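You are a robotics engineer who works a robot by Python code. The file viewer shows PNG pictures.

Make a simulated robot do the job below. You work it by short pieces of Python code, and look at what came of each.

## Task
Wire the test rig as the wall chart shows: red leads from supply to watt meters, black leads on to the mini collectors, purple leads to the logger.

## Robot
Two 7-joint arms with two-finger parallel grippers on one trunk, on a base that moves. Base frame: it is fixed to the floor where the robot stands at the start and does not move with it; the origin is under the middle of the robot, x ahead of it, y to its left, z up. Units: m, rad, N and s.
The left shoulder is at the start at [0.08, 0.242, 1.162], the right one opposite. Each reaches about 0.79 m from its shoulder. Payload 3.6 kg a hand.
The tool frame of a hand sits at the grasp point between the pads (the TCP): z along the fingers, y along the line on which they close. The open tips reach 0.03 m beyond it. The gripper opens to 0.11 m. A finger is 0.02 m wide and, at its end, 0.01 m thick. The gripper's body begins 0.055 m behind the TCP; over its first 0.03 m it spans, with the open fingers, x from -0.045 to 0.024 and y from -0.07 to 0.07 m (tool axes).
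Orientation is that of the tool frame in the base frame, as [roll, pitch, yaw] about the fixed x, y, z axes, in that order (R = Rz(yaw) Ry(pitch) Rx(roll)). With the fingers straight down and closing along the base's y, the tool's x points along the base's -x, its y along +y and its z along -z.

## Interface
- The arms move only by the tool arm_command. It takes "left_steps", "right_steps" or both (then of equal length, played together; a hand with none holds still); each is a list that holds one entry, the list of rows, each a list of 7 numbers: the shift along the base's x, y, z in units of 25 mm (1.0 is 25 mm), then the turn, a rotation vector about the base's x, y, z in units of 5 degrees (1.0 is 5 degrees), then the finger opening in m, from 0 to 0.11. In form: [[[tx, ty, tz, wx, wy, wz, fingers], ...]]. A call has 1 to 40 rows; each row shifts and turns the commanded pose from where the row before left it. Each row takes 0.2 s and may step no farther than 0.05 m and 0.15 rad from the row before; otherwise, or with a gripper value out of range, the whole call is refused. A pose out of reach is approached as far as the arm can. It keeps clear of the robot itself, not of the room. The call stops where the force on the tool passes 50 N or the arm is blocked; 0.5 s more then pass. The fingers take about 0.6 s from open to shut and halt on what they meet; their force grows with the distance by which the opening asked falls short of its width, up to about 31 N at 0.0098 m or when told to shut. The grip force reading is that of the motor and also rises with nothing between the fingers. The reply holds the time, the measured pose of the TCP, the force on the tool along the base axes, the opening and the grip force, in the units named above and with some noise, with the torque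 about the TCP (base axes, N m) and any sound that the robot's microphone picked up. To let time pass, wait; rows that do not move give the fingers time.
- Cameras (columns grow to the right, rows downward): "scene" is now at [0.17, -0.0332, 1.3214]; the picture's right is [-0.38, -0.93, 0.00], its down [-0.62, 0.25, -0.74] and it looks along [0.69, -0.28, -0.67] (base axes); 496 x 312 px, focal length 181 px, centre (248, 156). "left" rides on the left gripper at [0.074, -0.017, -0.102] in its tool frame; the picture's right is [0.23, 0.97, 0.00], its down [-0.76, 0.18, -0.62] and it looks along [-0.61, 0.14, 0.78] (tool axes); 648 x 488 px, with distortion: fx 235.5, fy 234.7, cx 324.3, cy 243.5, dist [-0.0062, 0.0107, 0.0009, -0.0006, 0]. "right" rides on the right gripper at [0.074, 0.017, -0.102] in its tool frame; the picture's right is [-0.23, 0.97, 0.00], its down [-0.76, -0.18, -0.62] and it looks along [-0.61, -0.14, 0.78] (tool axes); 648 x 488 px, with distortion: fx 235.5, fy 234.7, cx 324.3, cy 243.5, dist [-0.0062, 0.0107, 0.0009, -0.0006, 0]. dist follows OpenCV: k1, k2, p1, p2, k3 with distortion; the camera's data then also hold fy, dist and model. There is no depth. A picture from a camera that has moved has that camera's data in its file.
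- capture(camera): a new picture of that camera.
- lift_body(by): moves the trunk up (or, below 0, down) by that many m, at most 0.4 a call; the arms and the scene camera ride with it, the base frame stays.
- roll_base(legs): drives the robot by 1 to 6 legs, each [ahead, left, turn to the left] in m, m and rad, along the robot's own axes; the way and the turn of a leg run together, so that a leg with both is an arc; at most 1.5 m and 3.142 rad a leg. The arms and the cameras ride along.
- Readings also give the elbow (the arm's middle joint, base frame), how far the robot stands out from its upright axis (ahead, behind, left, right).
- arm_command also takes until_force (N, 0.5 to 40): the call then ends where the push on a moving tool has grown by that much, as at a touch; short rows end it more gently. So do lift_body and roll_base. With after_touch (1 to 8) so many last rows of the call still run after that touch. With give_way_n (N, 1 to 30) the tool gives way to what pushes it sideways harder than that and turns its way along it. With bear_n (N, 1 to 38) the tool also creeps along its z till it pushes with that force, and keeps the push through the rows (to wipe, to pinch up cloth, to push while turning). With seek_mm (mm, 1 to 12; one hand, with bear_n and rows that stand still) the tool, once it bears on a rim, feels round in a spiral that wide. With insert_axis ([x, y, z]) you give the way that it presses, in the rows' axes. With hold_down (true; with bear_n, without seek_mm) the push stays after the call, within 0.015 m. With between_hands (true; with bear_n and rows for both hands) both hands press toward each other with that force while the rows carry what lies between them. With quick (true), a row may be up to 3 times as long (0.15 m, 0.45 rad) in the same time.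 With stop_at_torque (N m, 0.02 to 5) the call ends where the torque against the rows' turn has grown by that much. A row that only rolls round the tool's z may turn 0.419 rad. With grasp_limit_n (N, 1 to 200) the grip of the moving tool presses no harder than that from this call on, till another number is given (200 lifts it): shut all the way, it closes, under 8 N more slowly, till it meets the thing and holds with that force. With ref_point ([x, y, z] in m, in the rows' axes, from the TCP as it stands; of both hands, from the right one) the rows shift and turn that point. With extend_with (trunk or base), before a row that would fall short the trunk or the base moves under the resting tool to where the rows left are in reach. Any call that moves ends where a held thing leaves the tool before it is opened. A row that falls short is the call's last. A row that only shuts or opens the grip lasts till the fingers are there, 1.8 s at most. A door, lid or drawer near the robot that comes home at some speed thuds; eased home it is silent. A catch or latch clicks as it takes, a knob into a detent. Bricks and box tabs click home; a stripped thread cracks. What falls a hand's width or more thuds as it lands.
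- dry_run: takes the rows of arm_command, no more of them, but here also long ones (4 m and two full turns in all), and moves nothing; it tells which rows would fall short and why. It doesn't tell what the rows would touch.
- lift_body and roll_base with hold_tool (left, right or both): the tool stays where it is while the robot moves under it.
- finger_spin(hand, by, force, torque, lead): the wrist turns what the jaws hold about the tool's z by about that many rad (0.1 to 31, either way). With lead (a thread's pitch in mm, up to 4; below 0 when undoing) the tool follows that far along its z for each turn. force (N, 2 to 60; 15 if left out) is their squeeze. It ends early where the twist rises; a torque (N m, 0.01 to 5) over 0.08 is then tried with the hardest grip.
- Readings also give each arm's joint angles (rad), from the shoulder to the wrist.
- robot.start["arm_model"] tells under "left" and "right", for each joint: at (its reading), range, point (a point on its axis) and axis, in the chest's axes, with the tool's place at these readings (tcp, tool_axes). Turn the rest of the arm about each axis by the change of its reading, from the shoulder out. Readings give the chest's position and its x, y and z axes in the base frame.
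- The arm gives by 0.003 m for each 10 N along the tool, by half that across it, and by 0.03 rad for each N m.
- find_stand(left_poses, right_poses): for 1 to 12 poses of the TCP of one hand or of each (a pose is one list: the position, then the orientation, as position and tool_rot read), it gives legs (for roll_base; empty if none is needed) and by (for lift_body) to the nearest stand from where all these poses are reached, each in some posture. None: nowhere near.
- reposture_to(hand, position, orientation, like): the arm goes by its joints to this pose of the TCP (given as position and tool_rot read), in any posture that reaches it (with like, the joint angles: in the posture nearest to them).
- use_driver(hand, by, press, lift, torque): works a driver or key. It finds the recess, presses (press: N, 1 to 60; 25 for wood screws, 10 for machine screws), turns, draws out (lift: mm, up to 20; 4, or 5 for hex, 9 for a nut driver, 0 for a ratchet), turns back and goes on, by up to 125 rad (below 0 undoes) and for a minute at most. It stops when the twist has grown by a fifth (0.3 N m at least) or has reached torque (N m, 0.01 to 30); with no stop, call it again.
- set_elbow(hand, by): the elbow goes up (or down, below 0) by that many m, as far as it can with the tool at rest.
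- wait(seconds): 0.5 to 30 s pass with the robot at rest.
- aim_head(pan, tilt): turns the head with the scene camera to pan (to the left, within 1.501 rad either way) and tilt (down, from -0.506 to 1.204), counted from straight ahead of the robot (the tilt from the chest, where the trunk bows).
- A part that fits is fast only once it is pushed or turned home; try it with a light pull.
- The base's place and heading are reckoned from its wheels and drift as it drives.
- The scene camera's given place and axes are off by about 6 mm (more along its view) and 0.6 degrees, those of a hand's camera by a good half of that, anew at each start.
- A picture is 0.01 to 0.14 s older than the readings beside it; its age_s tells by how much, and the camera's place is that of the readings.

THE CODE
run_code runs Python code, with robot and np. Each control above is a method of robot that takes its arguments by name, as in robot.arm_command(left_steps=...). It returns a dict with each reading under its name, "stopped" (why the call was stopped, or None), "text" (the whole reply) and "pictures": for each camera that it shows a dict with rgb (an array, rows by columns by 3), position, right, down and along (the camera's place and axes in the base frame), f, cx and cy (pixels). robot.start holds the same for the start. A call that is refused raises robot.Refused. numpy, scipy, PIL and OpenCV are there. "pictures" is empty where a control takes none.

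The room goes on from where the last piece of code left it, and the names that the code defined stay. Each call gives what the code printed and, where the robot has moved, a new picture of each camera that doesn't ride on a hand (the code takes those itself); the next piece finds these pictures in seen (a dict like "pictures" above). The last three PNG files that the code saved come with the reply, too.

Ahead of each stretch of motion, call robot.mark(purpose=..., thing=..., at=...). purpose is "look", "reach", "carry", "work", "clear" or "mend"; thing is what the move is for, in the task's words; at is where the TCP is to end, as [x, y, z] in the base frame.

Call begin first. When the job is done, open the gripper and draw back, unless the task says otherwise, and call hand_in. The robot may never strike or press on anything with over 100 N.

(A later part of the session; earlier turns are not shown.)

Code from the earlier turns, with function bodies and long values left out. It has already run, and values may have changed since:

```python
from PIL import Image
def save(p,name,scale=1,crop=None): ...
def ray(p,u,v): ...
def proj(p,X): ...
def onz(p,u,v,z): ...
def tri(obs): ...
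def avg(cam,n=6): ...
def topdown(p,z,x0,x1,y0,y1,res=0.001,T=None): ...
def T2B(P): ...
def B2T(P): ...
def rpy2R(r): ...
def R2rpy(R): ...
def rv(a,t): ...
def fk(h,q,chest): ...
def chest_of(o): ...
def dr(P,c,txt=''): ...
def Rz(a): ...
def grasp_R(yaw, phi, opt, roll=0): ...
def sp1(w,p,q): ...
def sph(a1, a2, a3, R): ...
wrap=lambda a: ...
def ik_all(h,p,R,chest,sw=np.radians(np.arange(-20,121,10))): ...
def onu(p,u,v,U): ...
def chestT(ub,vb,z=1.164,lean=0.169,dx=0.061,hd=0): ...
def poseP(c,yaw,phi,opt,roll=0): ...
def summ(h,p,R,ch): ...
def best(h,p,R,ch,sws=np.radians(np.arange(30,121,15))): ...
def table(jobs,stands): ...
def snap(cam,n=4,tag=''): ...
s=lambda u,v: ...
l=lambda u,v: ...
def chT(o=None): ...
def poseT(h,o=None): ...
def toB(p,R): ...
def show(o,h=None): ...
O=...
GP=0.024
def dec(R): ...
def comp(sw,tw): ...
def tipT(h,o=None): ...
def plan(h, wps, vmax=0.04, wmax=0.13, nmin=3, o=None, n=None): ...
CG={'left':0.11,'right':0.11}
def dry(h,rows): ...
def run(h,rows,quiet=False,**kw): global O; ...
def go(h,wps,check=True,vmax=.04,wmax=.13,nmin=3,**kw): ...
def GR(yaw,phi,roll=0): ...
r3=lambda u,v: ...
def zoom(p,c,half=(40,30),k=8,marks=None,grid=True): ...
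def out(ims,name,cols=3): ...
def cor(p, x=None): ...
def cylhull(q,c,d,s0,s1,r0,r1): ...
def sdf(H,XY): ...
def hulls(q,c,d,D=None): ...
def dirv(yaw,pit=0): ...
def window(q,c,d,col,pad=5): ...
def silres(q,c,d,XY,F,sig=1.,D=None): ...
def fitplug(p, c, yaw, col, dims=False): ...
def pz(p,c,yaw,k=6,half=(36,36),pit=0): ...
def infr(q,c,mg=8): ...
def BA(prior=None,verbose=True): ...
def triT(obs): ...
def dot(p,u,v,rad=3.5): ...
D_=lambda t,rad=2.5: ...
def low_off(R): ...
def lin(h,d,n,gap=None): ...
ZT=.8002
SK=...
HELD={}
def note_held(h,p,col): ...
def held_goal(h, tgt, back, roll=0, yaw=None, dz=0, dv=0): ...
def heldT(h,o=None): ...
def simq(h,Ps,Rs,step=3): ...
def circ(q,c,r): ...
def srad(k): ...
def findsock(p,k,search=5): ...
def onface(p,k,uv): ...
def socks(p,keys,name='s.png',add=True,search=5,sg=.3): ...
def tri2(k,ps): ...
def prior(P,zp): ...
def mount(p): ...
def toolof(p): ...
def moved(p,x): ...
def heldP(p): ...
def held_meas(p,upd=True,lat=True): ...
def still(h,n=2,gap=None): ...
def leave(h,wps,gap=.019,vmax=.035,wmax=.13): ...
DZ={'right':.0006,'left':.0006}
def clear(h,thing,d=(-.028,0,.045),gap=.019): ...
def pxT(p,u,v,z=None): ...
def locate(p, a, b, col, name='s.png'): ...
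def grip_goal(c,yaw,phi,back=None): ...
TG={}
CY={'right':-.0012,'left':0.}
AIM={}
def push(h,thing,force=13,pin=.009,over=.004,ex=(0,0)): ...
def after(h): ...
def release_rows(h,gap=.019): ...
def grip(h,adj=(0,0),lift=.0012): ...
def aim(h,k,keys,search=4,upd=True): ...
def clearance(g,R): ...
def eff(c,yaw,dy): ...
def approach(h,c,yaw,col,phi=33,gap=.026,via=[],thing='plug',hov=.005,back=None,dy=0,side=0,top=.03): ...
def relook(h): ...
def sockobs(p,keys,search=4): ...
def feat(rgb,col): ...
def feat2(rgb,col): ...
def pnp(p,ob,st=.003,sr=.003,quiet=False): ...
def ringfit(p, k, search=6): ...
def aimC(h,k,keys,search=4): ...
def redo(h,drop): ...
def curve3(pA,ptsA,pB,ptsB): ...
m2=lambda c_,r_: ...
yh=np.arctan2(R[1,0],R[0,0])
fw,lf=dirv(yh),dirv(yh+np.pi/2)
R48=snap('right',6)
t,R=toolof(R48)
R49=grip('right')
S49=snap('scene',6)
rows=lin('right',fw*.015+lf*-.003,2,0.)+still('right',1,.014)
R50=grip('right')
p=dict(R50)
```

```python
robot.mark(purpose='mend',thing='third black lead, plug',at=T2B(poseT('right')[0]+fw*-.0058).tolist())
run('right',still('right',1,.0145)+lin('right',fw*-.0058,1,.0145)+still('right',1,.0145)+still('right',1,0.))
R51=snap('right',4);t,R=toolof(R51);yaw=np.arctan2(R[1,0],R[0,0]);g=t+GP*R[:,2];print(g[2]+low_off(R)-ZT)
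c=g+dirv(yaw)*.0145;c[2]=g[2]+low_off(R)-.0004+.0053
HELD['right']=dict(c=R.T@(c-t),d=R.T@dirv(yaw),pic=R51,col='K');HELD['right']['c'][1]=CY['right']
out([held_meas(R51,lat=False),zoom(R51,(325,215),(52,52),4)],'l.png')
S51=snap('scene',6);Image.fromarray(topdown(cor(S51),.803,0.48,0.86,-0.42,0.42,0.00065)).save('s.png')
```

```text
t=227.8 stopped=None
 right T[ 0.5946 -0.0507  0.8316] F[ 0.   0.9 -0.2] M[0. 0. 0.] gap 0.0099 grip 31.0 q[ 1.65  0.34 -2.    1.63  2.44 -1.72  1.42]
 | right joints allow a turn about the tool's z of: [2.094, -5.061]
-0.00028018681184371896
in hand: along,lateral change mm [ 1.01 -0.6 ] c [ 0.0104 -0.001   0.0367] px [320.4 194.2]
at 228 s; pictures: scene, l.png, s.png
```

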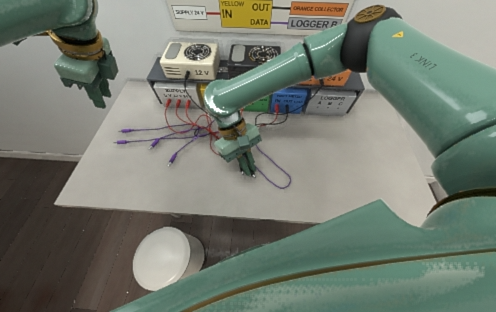

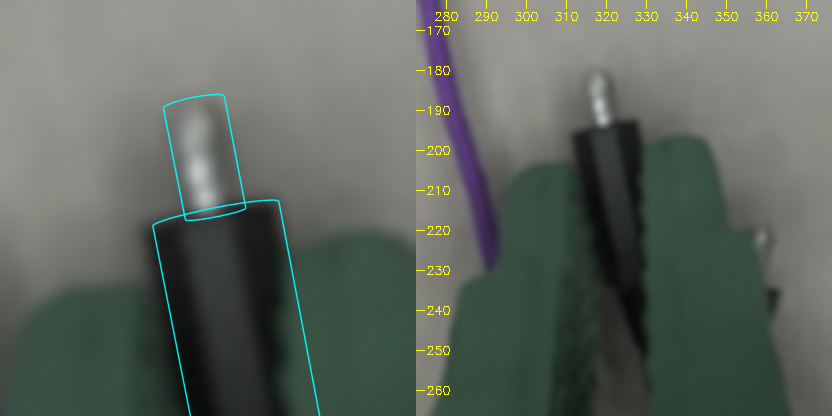

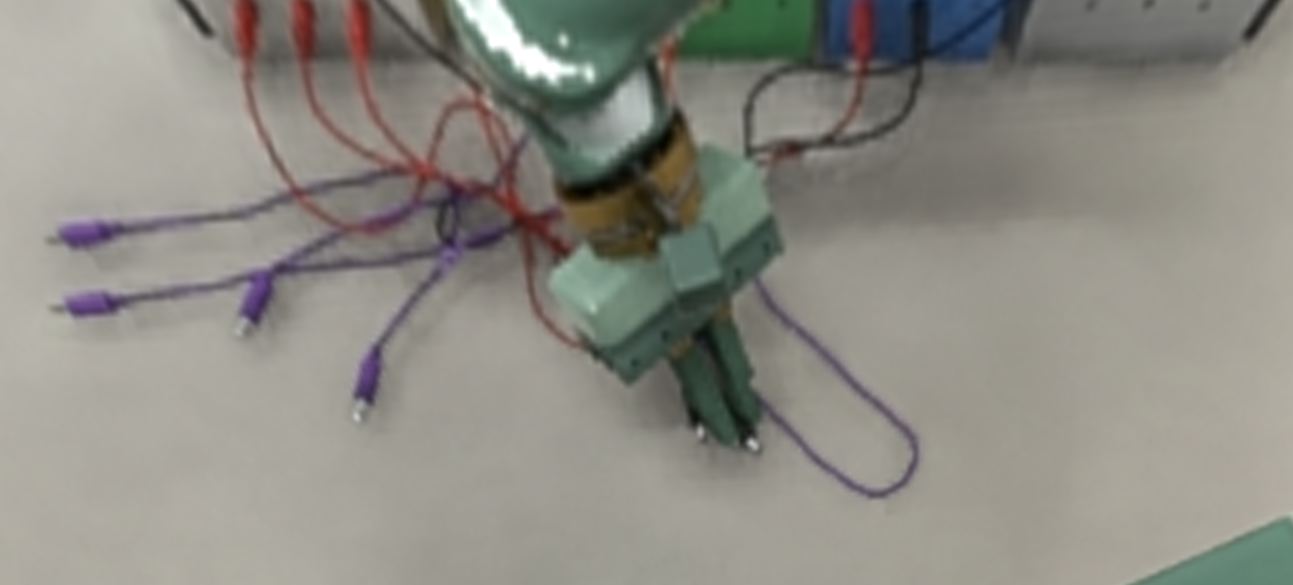

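```python
g0,R0_=tipT('right');g1,R1_=held_goal('right',SK['GO'],.04,dz=DZ['right']+.0015)
wps=[(g0+[.008,0,.035],GR(-132,30),None),(np.array([.655,-.06,.895]),GR(-70,20),None),(np.array([.725,-.052,.905]),GR(-3,30),None)]
rows,Ps,Rs=plan('right',wps,vmax=.03,wmax=.14);t_=dry('right',rows);print(len(rows),t_)
robot.mark(purpose='carry',thing='black lead to green watt meter OUT',at=T2B(g1-GP*R1_[:,2]).tolist())
if 'every row' in t_:
    run('right',rows)
    R52=snap('right');S52=snap('scene');save(R52,'r.png',3,(110,30,540,310));save(S52,'s.png',9,(180,75,320,195))
```

```text
20 every row is in reach
t=232.7 stopped=None
 right T[ 0.7124 -0.0519  0.9274] F[ 0.3 -0.2 -0.9] M[-0.01 -0.04  0.  ] gap 0.0098 grip 31.3 q[ 1.51  0.6  -1.57  2.09  1.62 -2.17 -0.47]
 | right joints allow a turn about the tool's z of: [3.316, -2.443]
at 233 s; pictures: scene, r.png, s.png
```

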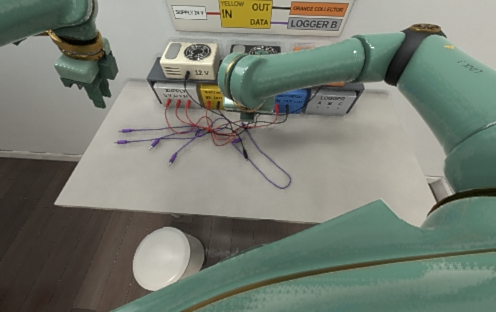

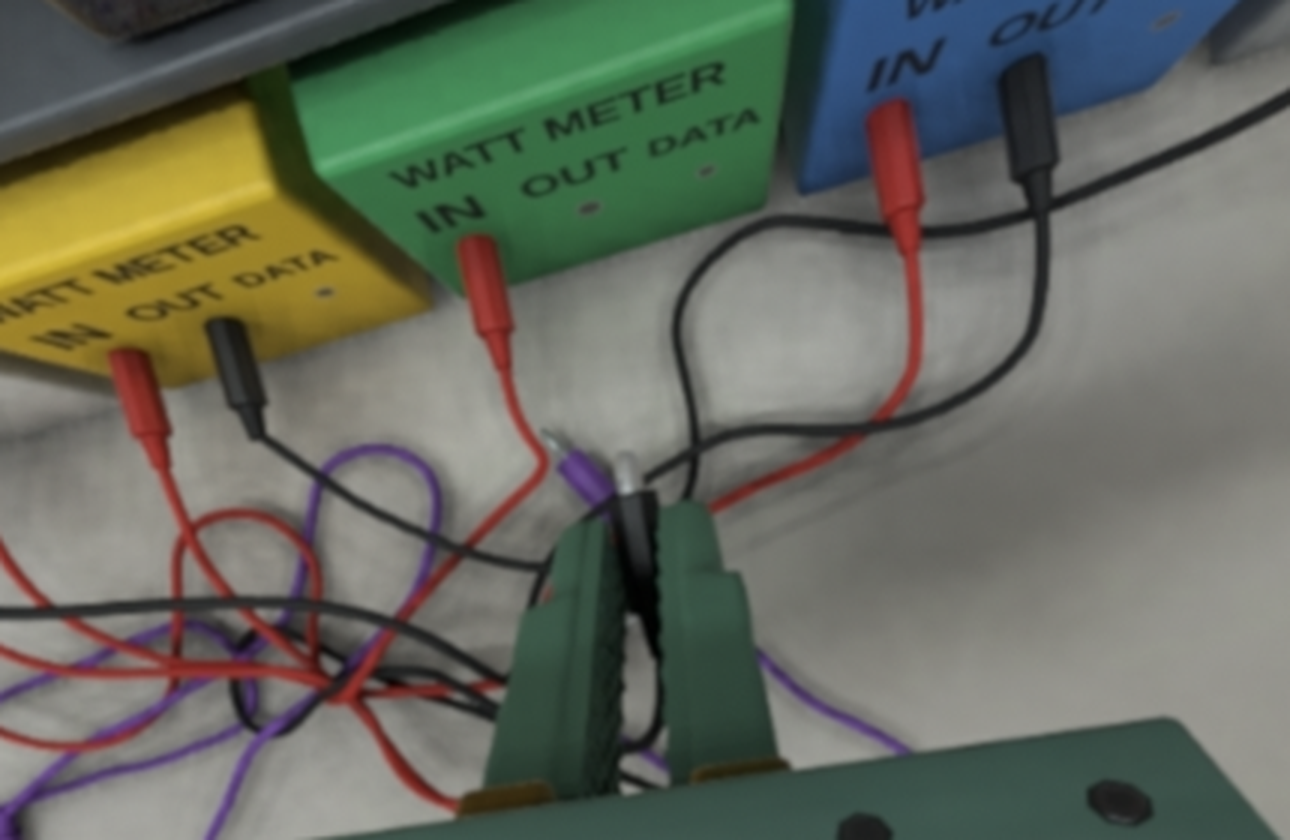

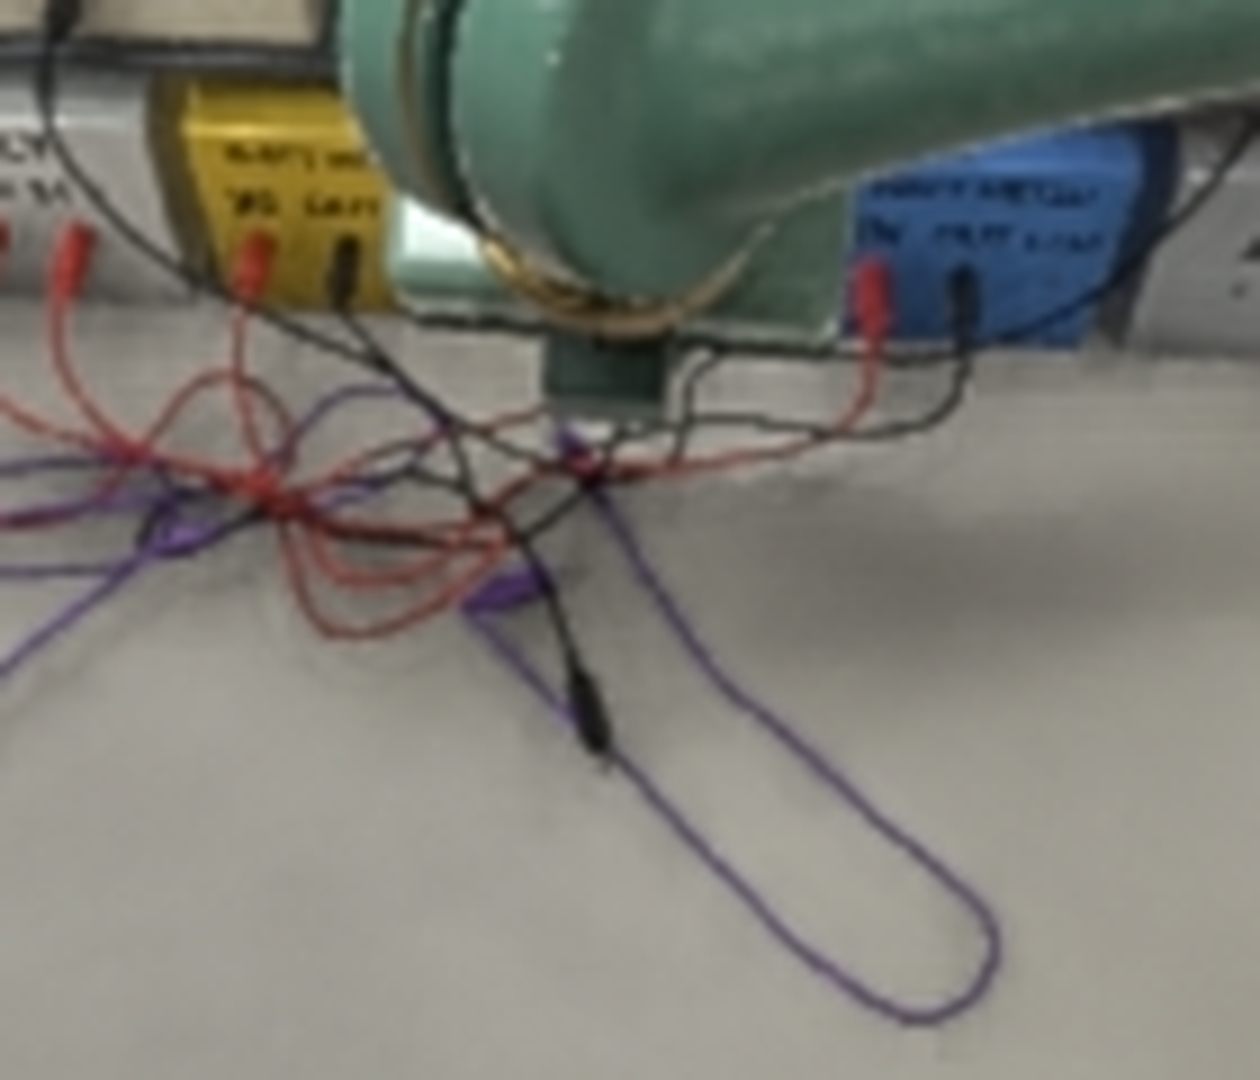

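```python
go('right',[(g1+[-.008,0,.03],R1_,None),(g1,R1_,None)],vmax=.025)
R53=aim('right','GO','YD *GI GO GD *BI BD')
```

```text
t=234.4 stopped=None
 right T[ 0.7557 -0.0533  0.8646] F[ 0.3  0.3 -0.1] M[-0.02 -0.02 -0.02] gap 0.0098 grip 30.4 q[ 1.35  0.62 -1.54  1.91  1.29 -1.92 -0.78]
 | right joints allow a turn about the tool's z of: [4.887, -2.269]
in hand: along,lateral change mm [-0.23 -0.06] c [ 0.0102 -0.001   0.0366] px [320.5 194.5]
pnp shift mm [ 1.5  0.2 -2.1] rot [ 0.0004 -0.0003  0.0033] res {'YD': [-0.1, -0.0], 'GO': [0.1, 0.0], 'GD': [0.0, 0.1], 'BD': [-0.0, -0.1], 'GIm': [1.8, -0.1], 'BIm': [-0.6, 0.3]}
['YD', 'GO', 'GD', 'BD', 'GIm', 'BIm'] plug - socket mm [-39.7   1.5  -2.1] dir [ 1.     -0.0026 -0.0016] (raw [-41.2   1.2  -0.1] )
at 234 s; pictures: scene, r.png
```

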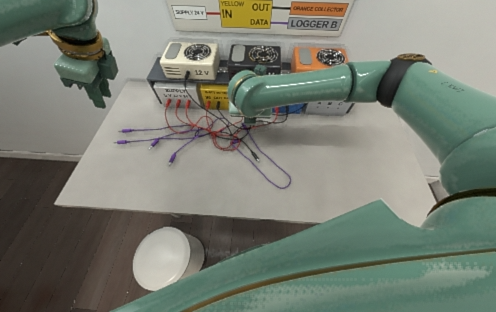

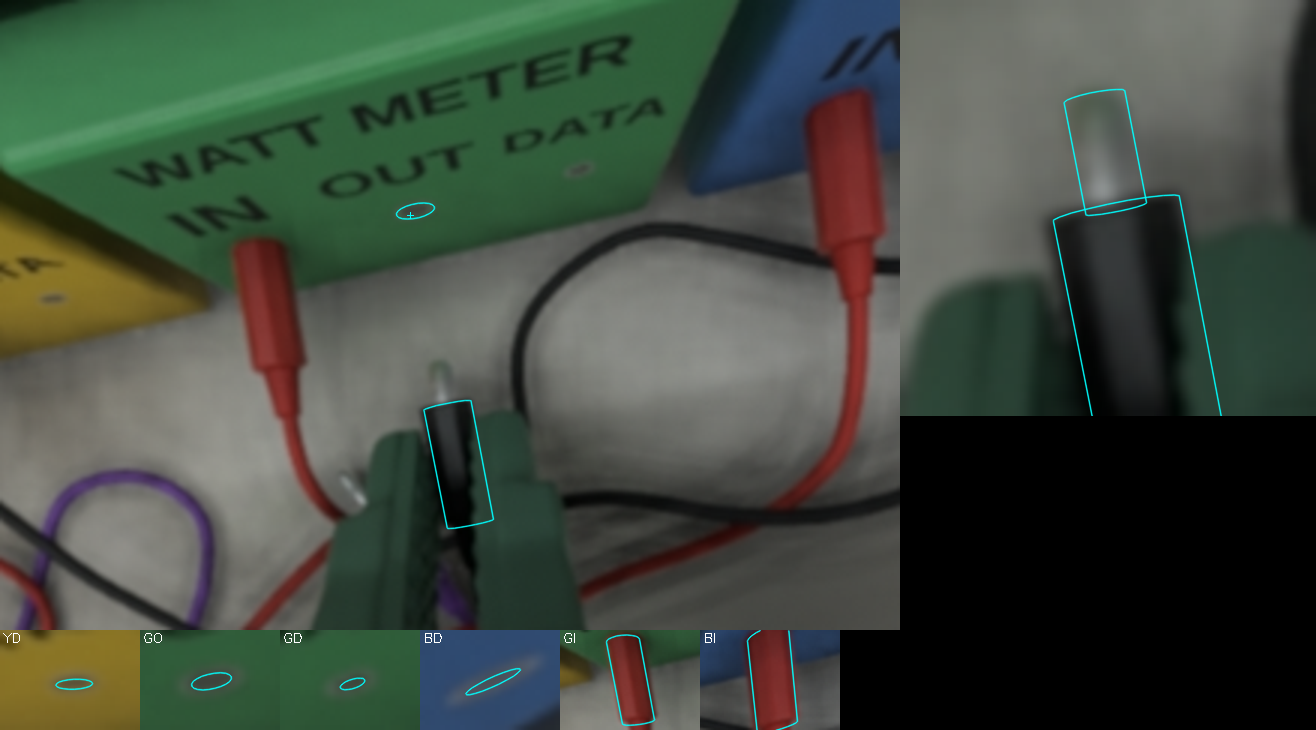

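```python
push('right','black plug into green watt meter OUT',force=14,over=.006,ex=(-.0006,0));
```

```text
t=238.2 stopped=None
 right T[ 0.7963 -0.0527  0.8661] F[-10.6   1.1  -0.4] M[ 0.12  0.24 -0.03] gap 0.0098 grip 31.0 q[ 1.36  0.62 -1.51  1.77  1.28 -1.81 -0.96]
 | right joints allow a turn about the tool's z of: [5.061, -2.094] | heard: snap
in hand: along,lateral change mm [ 0.97 -0.44] c [ 0.0111 -0.0014  0.0371] px [319.5 193.2]
plug - socket now mm [0.1 0.6 0.3] dir [ 0.9999 -0.0033 -0.0133]
at 238 s; pictures: scene, l.png
```

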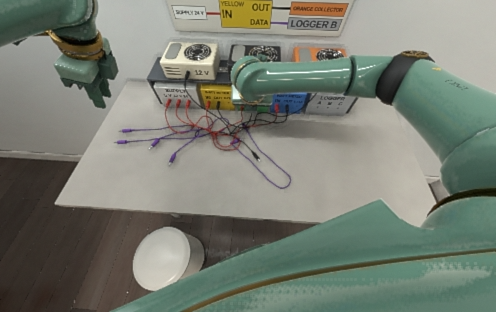

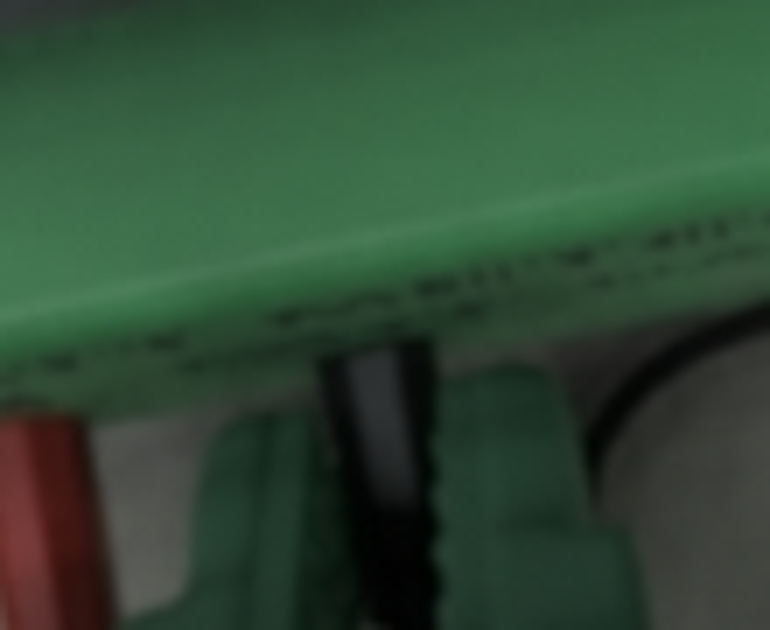

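```python
clear('right','black plug in green watt meter OUT',d=(-.025,0,.055),gap=.018)
S54=snap('scene',6);A,B=pxT(S54,257,158),pxT(S54,252,152);f=fitplug(S54,A,np.arctan2(*(A-B)[1::-1]),'K');print(f[0],np.degrees(f[1]),f[2])
out([pz(S54,f[0],f[1],10,(50,40))],'s.png')
c,yaw=f[0],f[1];g,R=grip_goal(c,yaw,28)
rows,Ps,Rs=plan('right',[(np.array([.71,-.055,.915]),GR(-65,18),.02),(g+[0,0,.065],R,.022)],.03,.14);t_=dry('right',rows);print(t_)
if 'every row' in t_ and -170<np.degrees(yaw)<-100:
    robot.mark(purpose='reach',thing='third black lead, other plug',at=T2B(g-GP*R[:,2]).tolist())
    run('right',rows);R54=snap('right',5);save(R54,'r.png',5,(200,120,460,310))
```

```text
t=240.9 stopped=None
 right T[ 0.7763 -0.0535  0.9225] F[ 0.1 -0.2  0.2] M[ 0.   -0.03 -0.02] gap 0.0176 grip 0.1 q[ 1.46  0.65 -1.49  1.92  1.45 -1.99 -0.82]
 | right joints allow a turn about the tool's z of: [3.84, -2.094]
[ 0.6267 -0.0791  0.8055] -141.9715344621042 0.156617775885517
every row is in reach
t=245.3 stopped=None
 right T[ 0.6464 -0.0639  0.896 ] F[ 0.6 -0.1  0.4] M[ 0.01 -0.01  0.01] gap 0.0225 grip 0.0 q[ 1.81  0.44 -2.    1.63  2.57 -1.8   1.4 ]
 | right joints allow a turn about the tool's z of: [2.094, -5.061]
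at 245 s; pictures: scene, s.png, r.png
```

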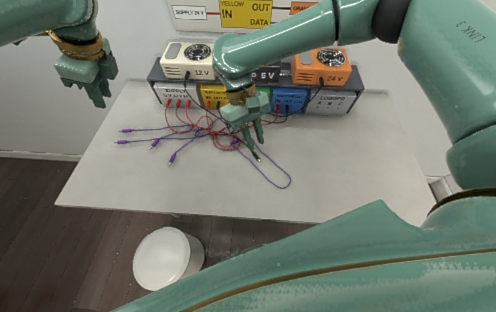

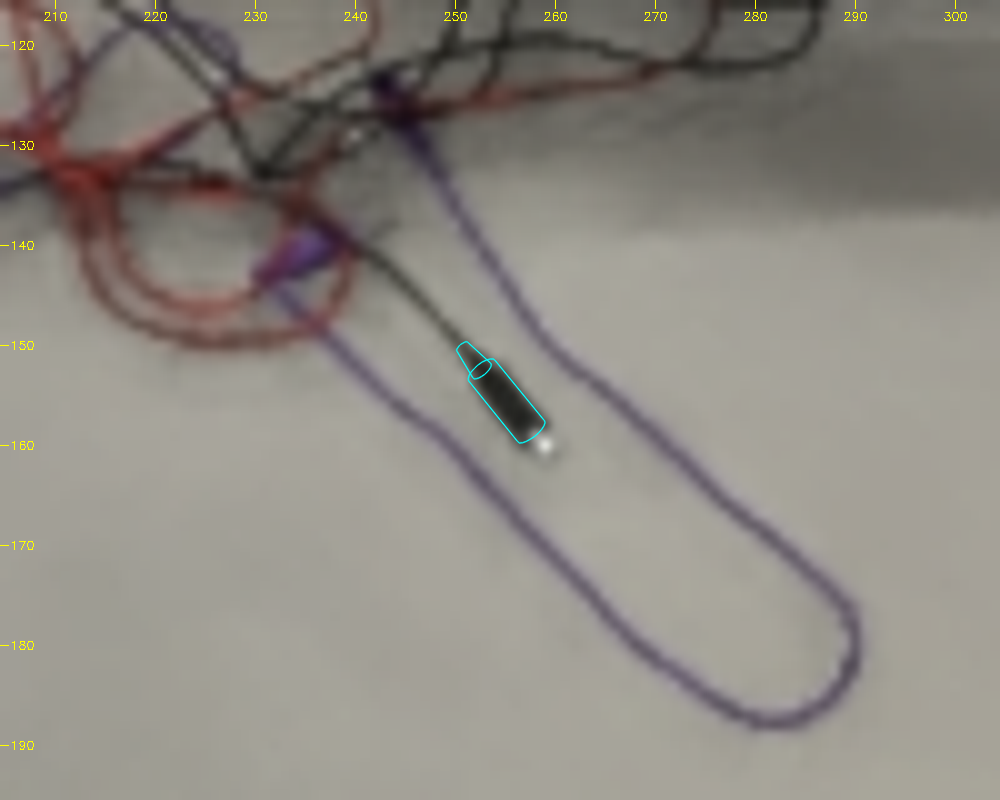

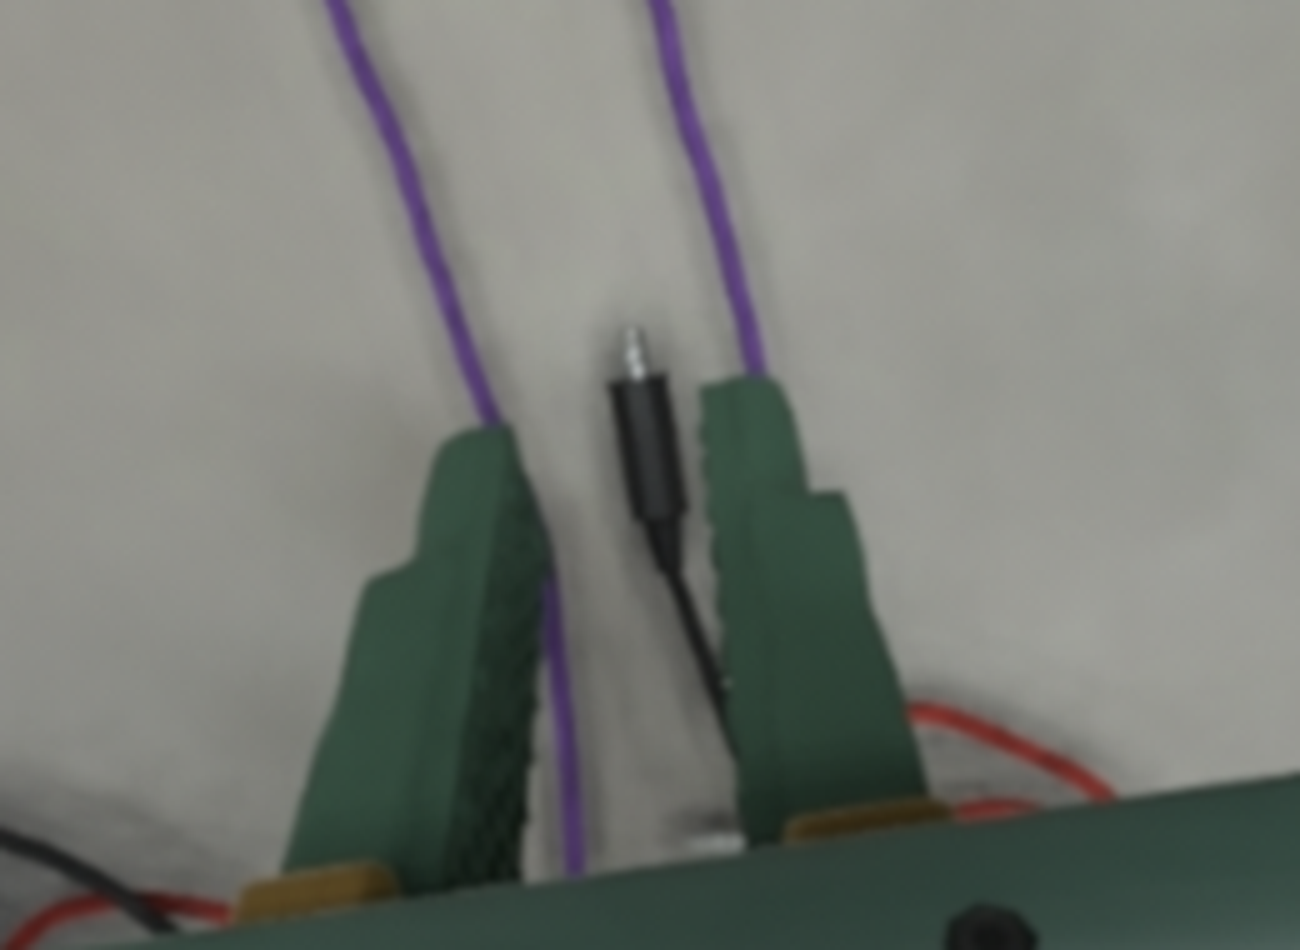

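```python
c,yaw=locate(R54,(327.5,195.5),(332,223),'K')
for u,v in((298,205),(310,236),(351,194)): x=pxT(R54,u,v,.802)-c;print('purple',x@dirv(yaw),x@dirv(yaw+np.pi/2))
R55=approach('right',c,yaw,'K',phi=30,gap=.0165,thing='third black lead, other plug',hov=.013)
```

```text
plug [ 0.6259 -0.0821  0.8055] yaw -143.0 err 0.141
purple -0.0033432618369980344 0.02847243845643412
purple -0.034137223823609196 0.023007795009047108
purple -0.002475823993832417 -0.021603048231685497
t=246.5 stopped=None
 right T[ 0.6462 -0.0655  0.8429] F[-0.2 -0.3  0. ] M[ 0.02  0.01 -0.03] gap 0.0164 grip 0.0 q[ 1.69  0.4  -2.01  1.52  2.49 -1.76  1.33]
 | right joints allow a turn about the tool's z of: [2.094, -5.061]
plug [ 0.6268 -0.0806  0.8055] yaw -142.8 err 0.194 to go mm: along -1.3 left 0.9 down 12.6 dyaw -0.0
at 246 s; pictures: scene, s.png, r.png
```

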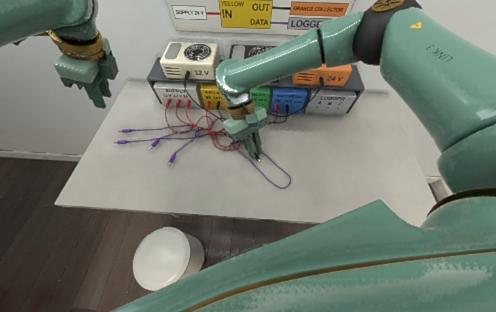

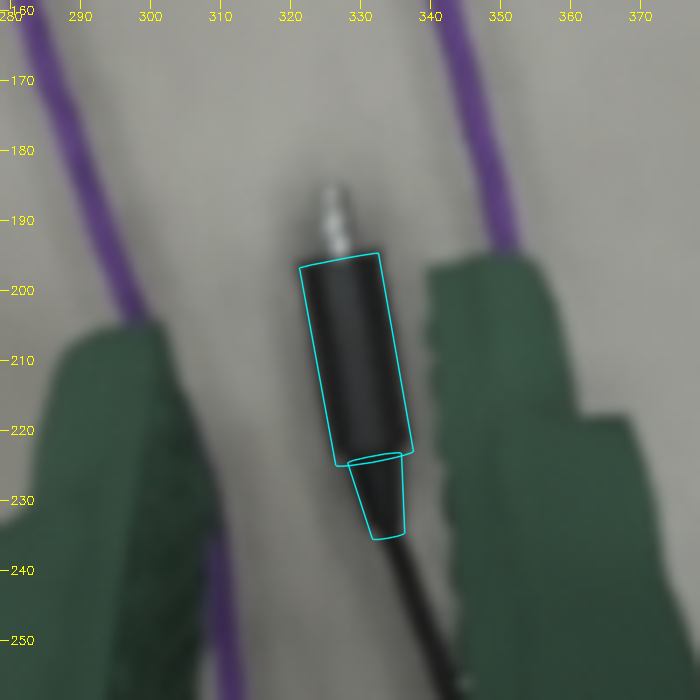

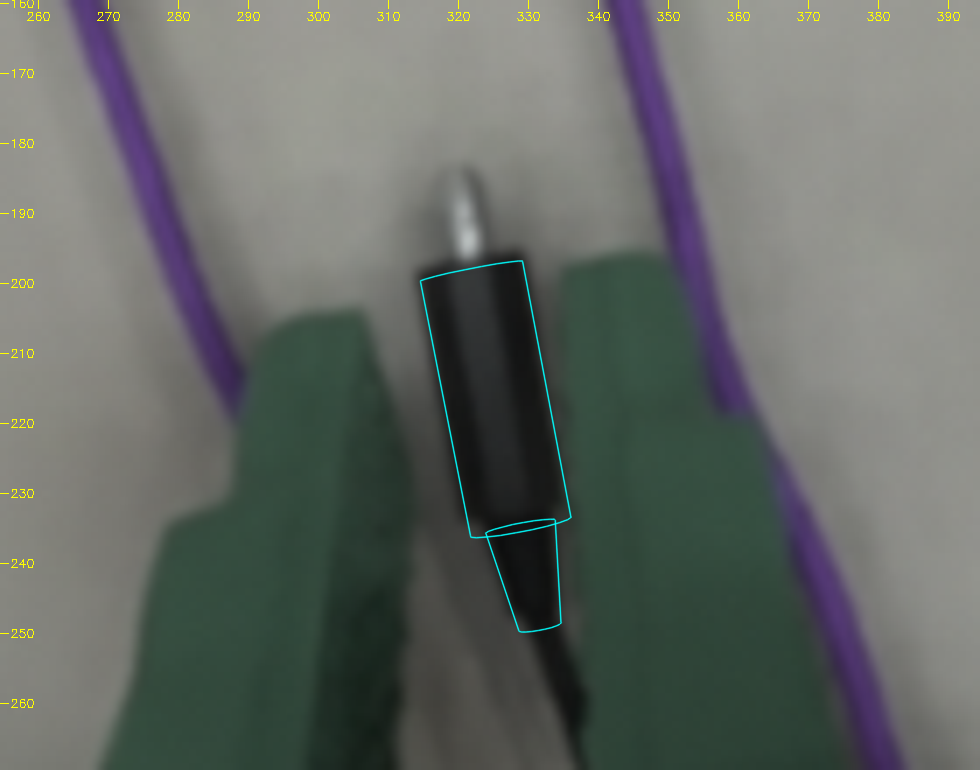

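```python
R56=grip('right',adj=(.0013,0))
g0,R0_=tipT('right');g1,R1_=held_goal('right',SK['Ck'],.06,dz=DZ['right']+.0017)
wps=[(g0+[.006,0,.04],GR(-135,28),None),(np.array([.69,-.055,.92]),GR(-70,18),None),(g1,R1_,None)]
rows,Ps,Rs=plan('right',wps,vmax=.03,wmax=.14);t_=dry('right',rows+lin('right',[.066,0,0],2));print(len(rows),t_)
if 'every row' in t_ and .008<O['right_finger_gap']<.012 and O['right_position'][2]<.833:
    robot.mark(purpose='carry',thing='black lead to black collector',at=T2B(g1-GP*R1_[:,2]).tolist())
    run('right',rows)
    R57=aimC('right','Ck','*YI YD *GI GD *BI',2)
```

```text
t=249.4 stopped=None
 right T[ 0.6481 -0.0654  0.8327] F[0.4 0.2 0.2] M[-0.02  0.   -0.02] gap 0.0098 grip 31.3 q[ 1.66  0.39 -2.01  1.5   2.48 -1.76  1.32]
 | right joints allow a turn about the tool's z of: [2.094, -5.061] | a touch in row 10; it went on from row 13
tips over table (camera) 0.0019
in hand: along,lateral change mm [ 0.9  -0.53] c [ 0.0107 -0.001   0.0363] px [320.3 194.2]
21 every row is in reach
t=254.1 stopped=None
 right T[ 0.7568 -0.0521  0.9635] F[-0.9  1.2 -0.3] M[ 0.04 -0.02 -0.04] gap 0.0099 grip 30.7 q[ 1.52  0.64 -1.44  2.    1.64 -2.14 -0.71]
 | right joints allow a turn about the tool's z of: [3.665, -2.269]
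in hand: along,lateral change mm [-0.16  3.23] c [ 0.0105 -0.001   0.0362] px [320.4 194.4]
ring [ 0.8429 -0.0514  0.9327] 0.0032402531327918056
pnp shift mm [ 1.1 -0.1 -0.7] rot [-0.0028  0.0014 -0.0001] res {'GD': [1.8, 4.3], 'YIm': [2.0, -0.0], 'GIm': [1.0, -0.5], 'BIm': [-1.7, -0.3], 'Ck': [-0.3, -0.1]}
plug - socket mm [-60.4   0.8   2. ] [-60.4   1.    2.2] dir [ 1.    -0.001 -0.003] (raw [-61.2   1.3   2.7] )
at 254 s; pictures: scene, l.png, r.png
```

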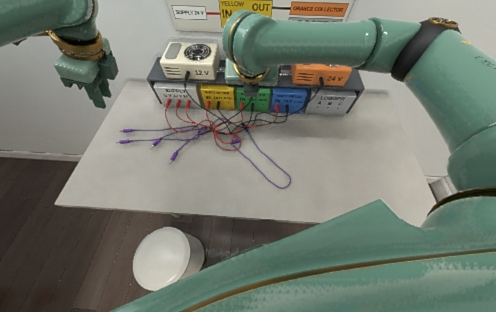

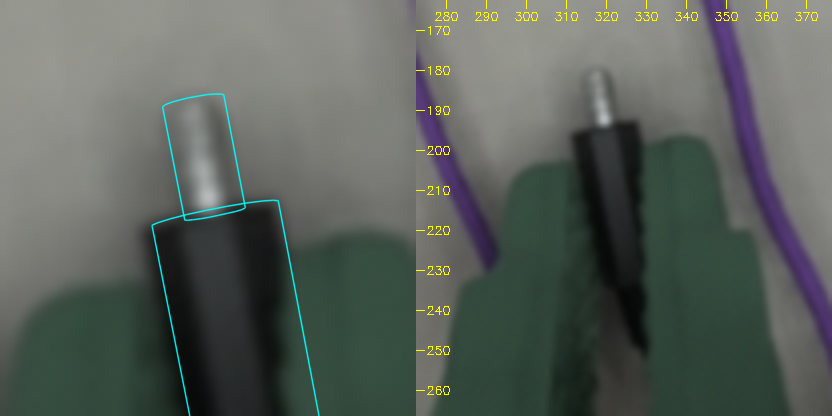

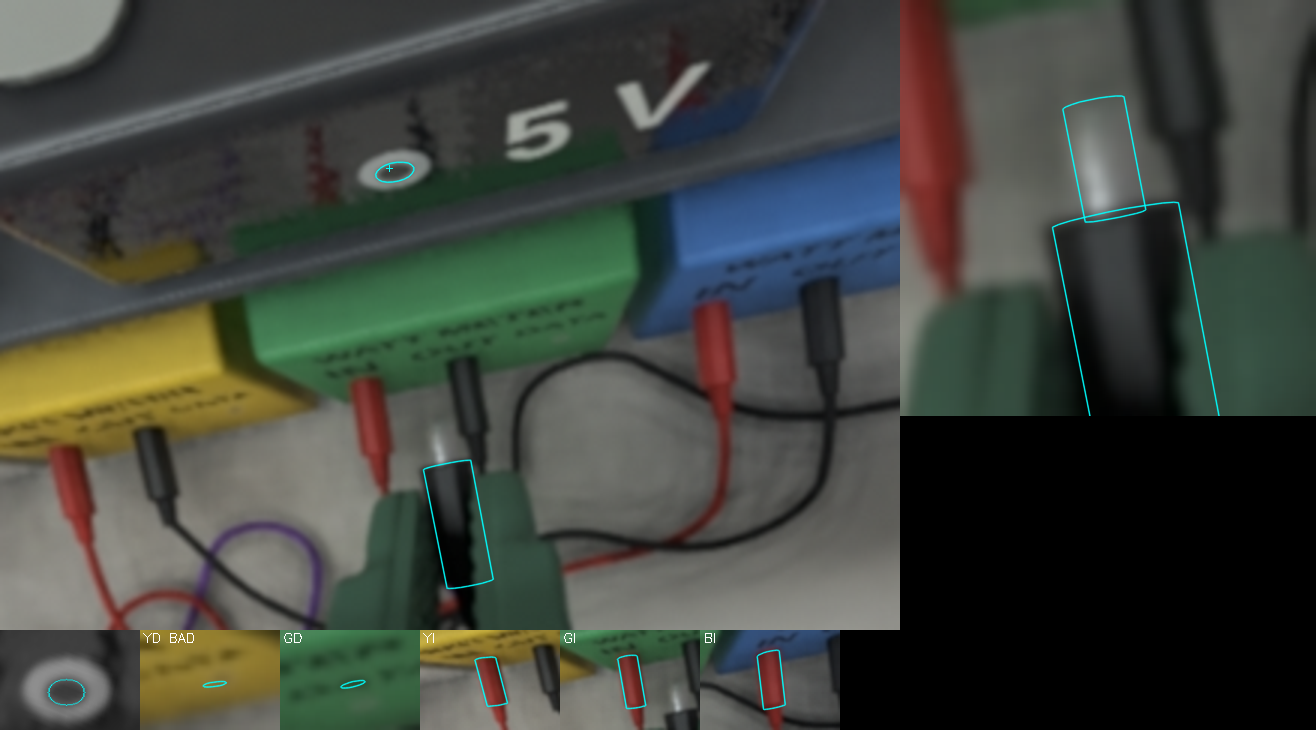

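```python
redo('right',['GD'])
e=AIM['right']['e']
if abs(e[1])<.004 and abs(e[2])<.004: push('right','black plug into black collector',force=15,over=.006,ex=(-.0004,.0005));
```

```text
pnp shift mm [ 1.6 -0.2 -2.1] rot [-0.0007  0.0003  0.0005] res {'YIm': [1.9, 0.5], 'GIm': [1.3, 0.0], 'BIm': [-0.8, 0.1], 'Ck': [-0.0, -0.0]}
[-59.7   1.1   0.6] [-59.7   1.1   0.7]
t=259.4 stopped=stopped in row 22 (right hand): the force on the tool changed by as much as was asked; the commanded pose now lies on the row's line, as far along as the tool got
 right T[ 0.817  -0.0539  0.9631] F[-4.6 -0.8 -0.8] M[ 0.    0.17 -0.09] gap 0.0098 grip 31.3 q[ 1.49  0.64 -1.36  1.78  1.55 -2.02 -0.99]
 | right joints allow a turn about the tool's z of: [3.84, -1.92] | heard: snap | stopped in row 22 (right hand): the force on the tool changed by as much as was asked; the commanded pose now lies on the row's line, as far along as the tool got
in hand: along,lateral change mm [ 6.36 -0.22] c [ 0.016  -0.0012  0.0394] px [318.1 184.6]
plug - socket now mm [ 0.7 -0.5  0.1] dir [ 0.9998 -0.0009 -0.018 ]
at 259 s; pictures: scene, l.png
```

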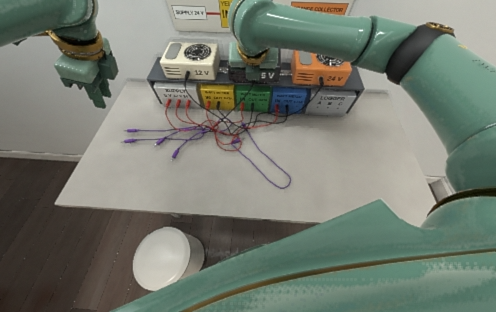

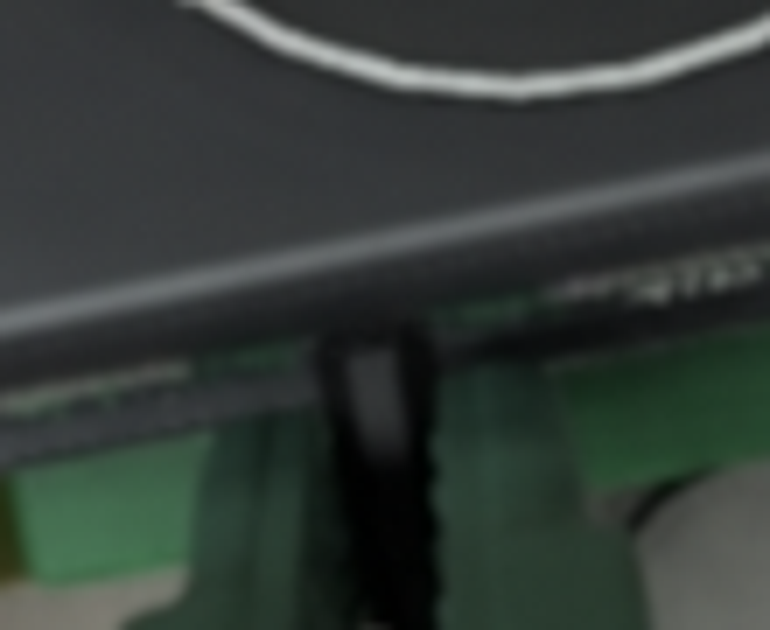

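```python
g,R=tipT('right');CG['right']=.019
rows,Ps,Rs=plan('right',[(g+[-.025,0,.035],R,.019),(np.array([.665,-.10,.965]),GR(-25,30),.024)],.035,.14)
print(dry('right',rows))
robot.mark(purpose='clear',thing='black plug in black collector',at=T2B(Ps[-1]).tolist())
run('right',release_rows('right')+rows)
R58=snap('right',6);S58=snap('scene',8);L58=snap('left',4)
save(R58,'r.png',3.2,(60,30,480,310));save(S58,'s.png',6,(110,60,340,205));save(L58,'l.png',4,(200,90,460,310))
```

```text
every row is in reach
t=262.5 stopped=None
 right T[ 0.6541 -0.0952  0.9865] F[ 0.1 -0.1 -0.5] M[-0.03  0.   -0.03] gap 0.0229 grip 0.1 q[ 1.92  0.55 -1.81  2.28  2.13 -2.28  0.24]
 | right joints allow a turn about the tool's z of: [2.967, -3.491]
at 262 s; pictures: scene, r.png, s.png, l.png
```

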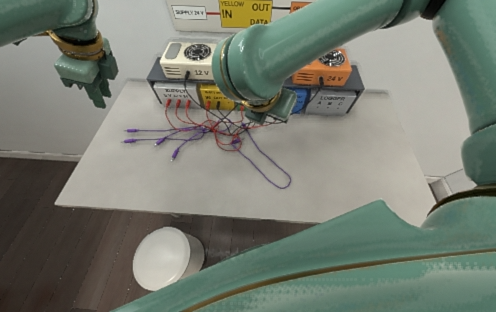

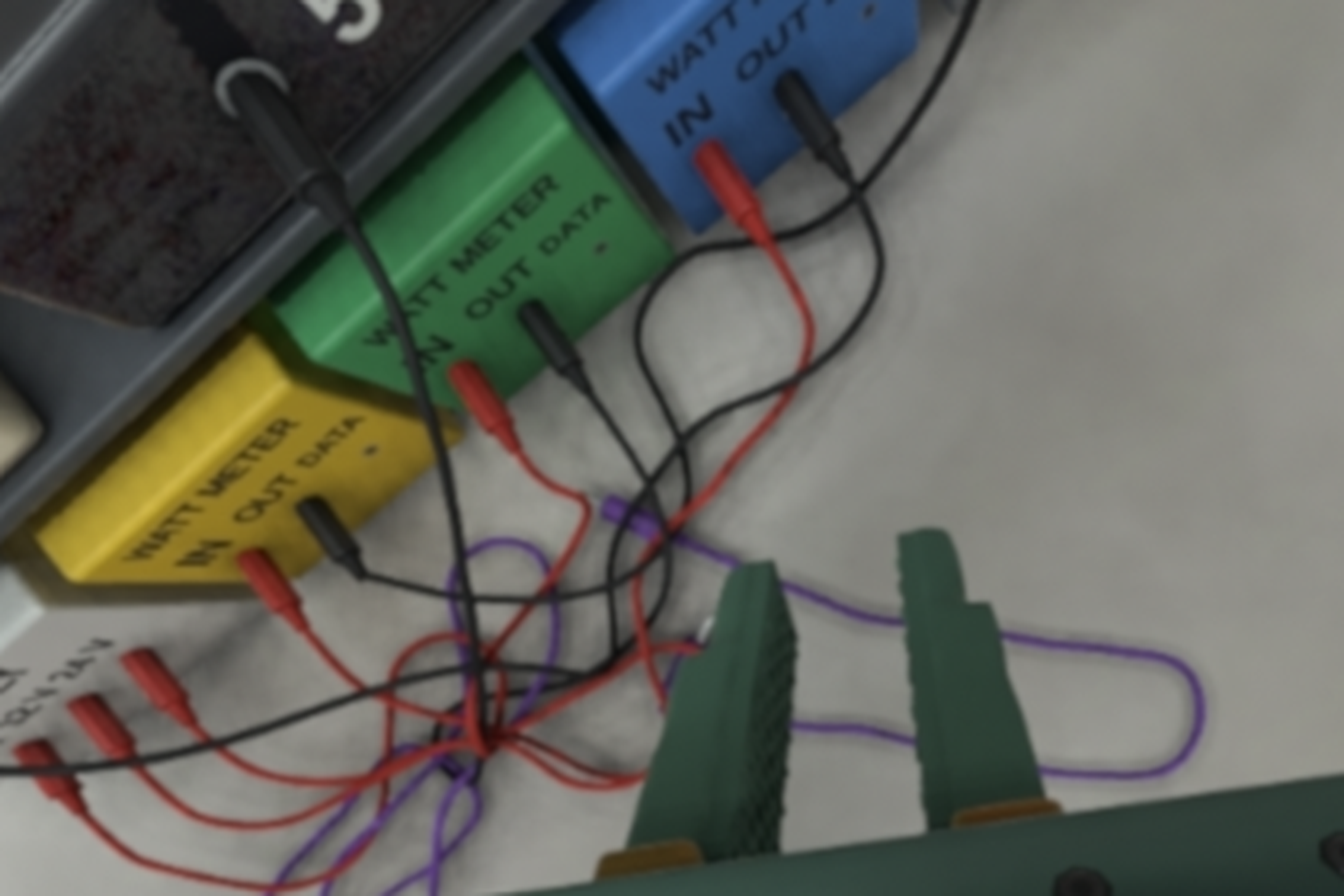

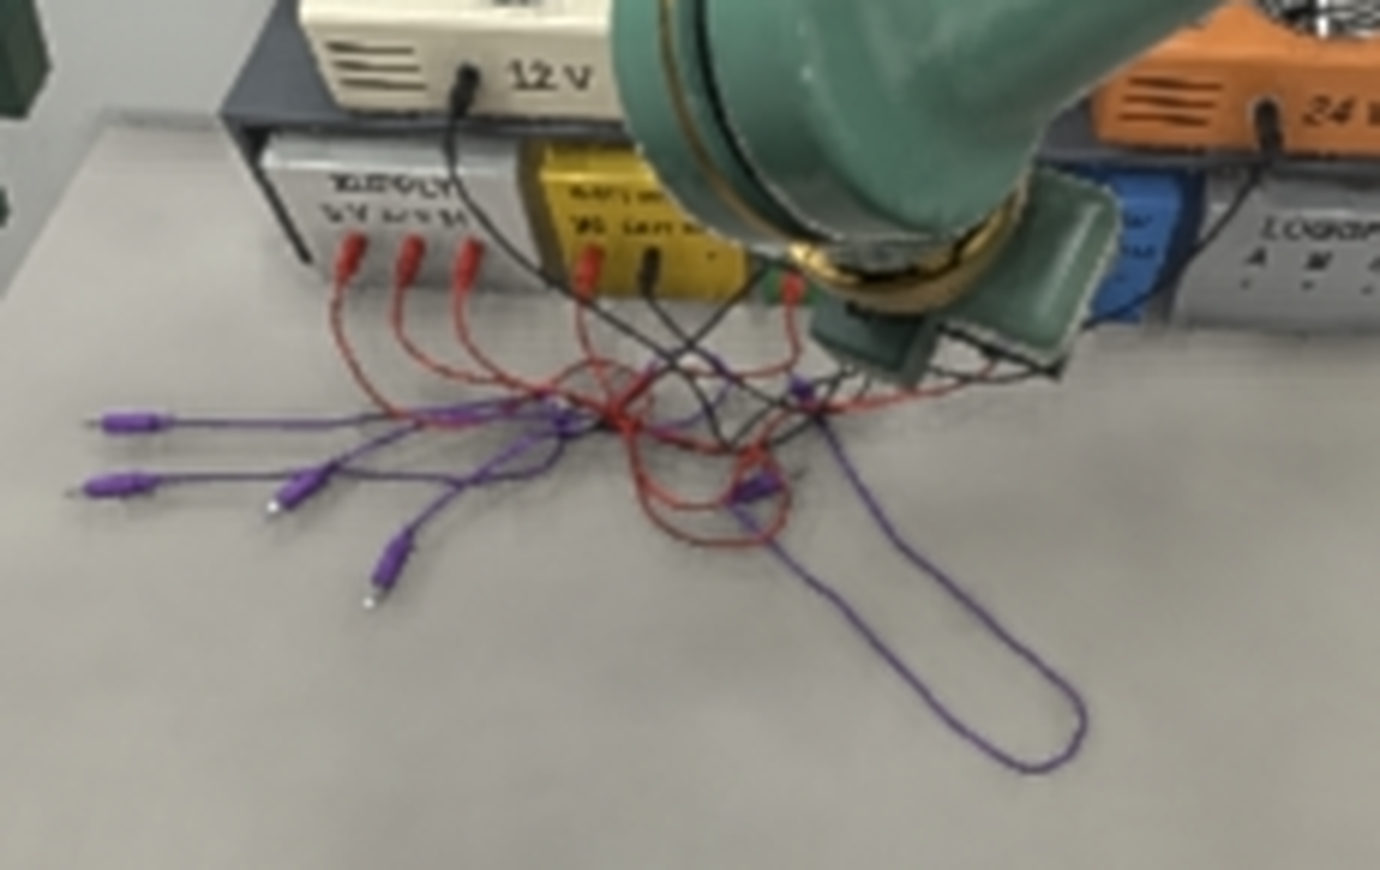

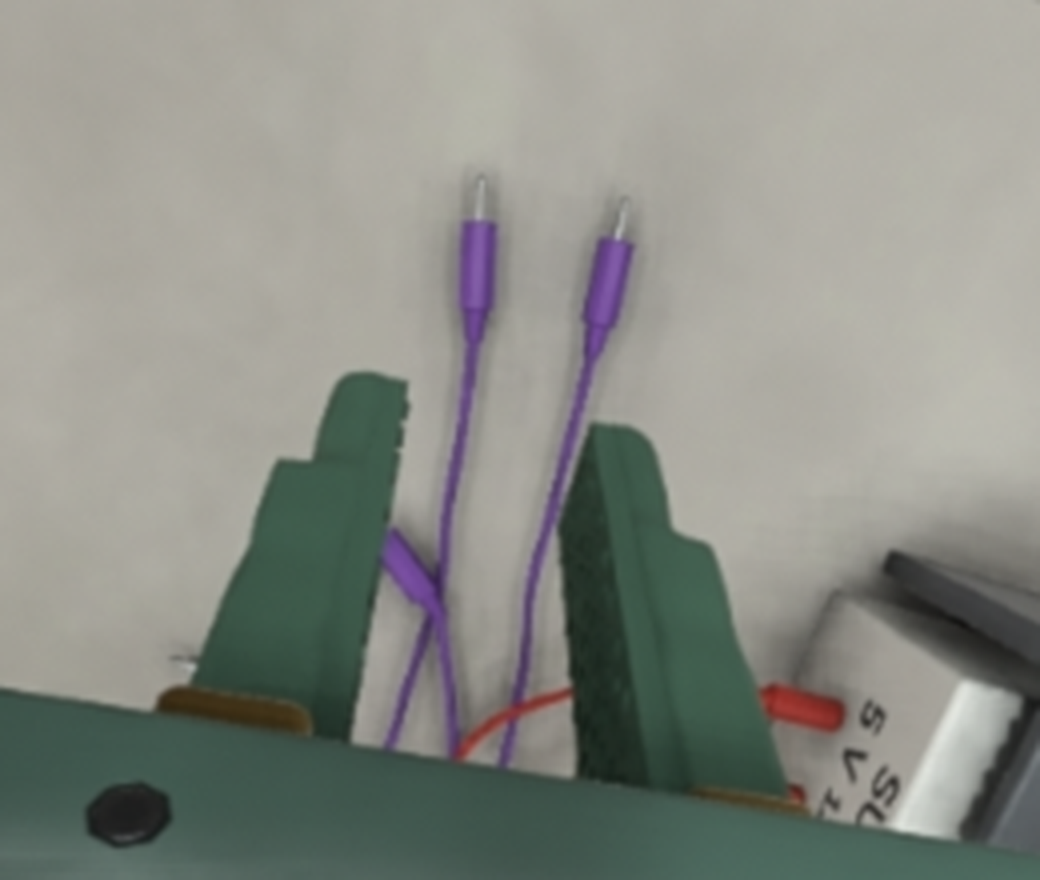

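```python
def zg(p,c,half,k,gam=.75):
    q=dict(p);q['rgb']=(255*(p['rgb']/255.)**gam).astype(np.uint8);return zoom(q,c,half,k)
out([zg(R58,(205,255),(70,58),9)],'r.png');out([zg(R52,(205,240),(95,70),7)],'l.png')
print('knot',triT([(R58,210,262),(S58,110+615/6,60+415/6)]))
print('kink K3',triT([(R58,251,238),(S58,110+727/6,60+445/6)]))
print('P3a',triT([(R58,256,192),(S58,110+805/6,60+392/6)]),'P3b',triT([(R58,273,238),(S58,110+755/6,60+488/6)]))
```

```text
knot (array([0.7108, 0.0693, 0.8319]), [np.float64(0.0016621122869004154), np.float64(0.0016621122869002497)])
kink K3 (array([0.706 , 0.0106, 0.8165]), [np.float64(0.001695829194197254), np.float64(0.0016958291941972941)])
P3a (array([ 0.7525, -0.0285,  0.8063]), [np.float64(0.0009880928558009174), np.float64(0.000988092855800938)]) P3b (array([ 0.6913, -0.0059,  0.7972]), [np.float64(0.0003270920462700542), np.float64(0.00032709204627010273)])
at 262 s; pictures: r.png, l.png
```

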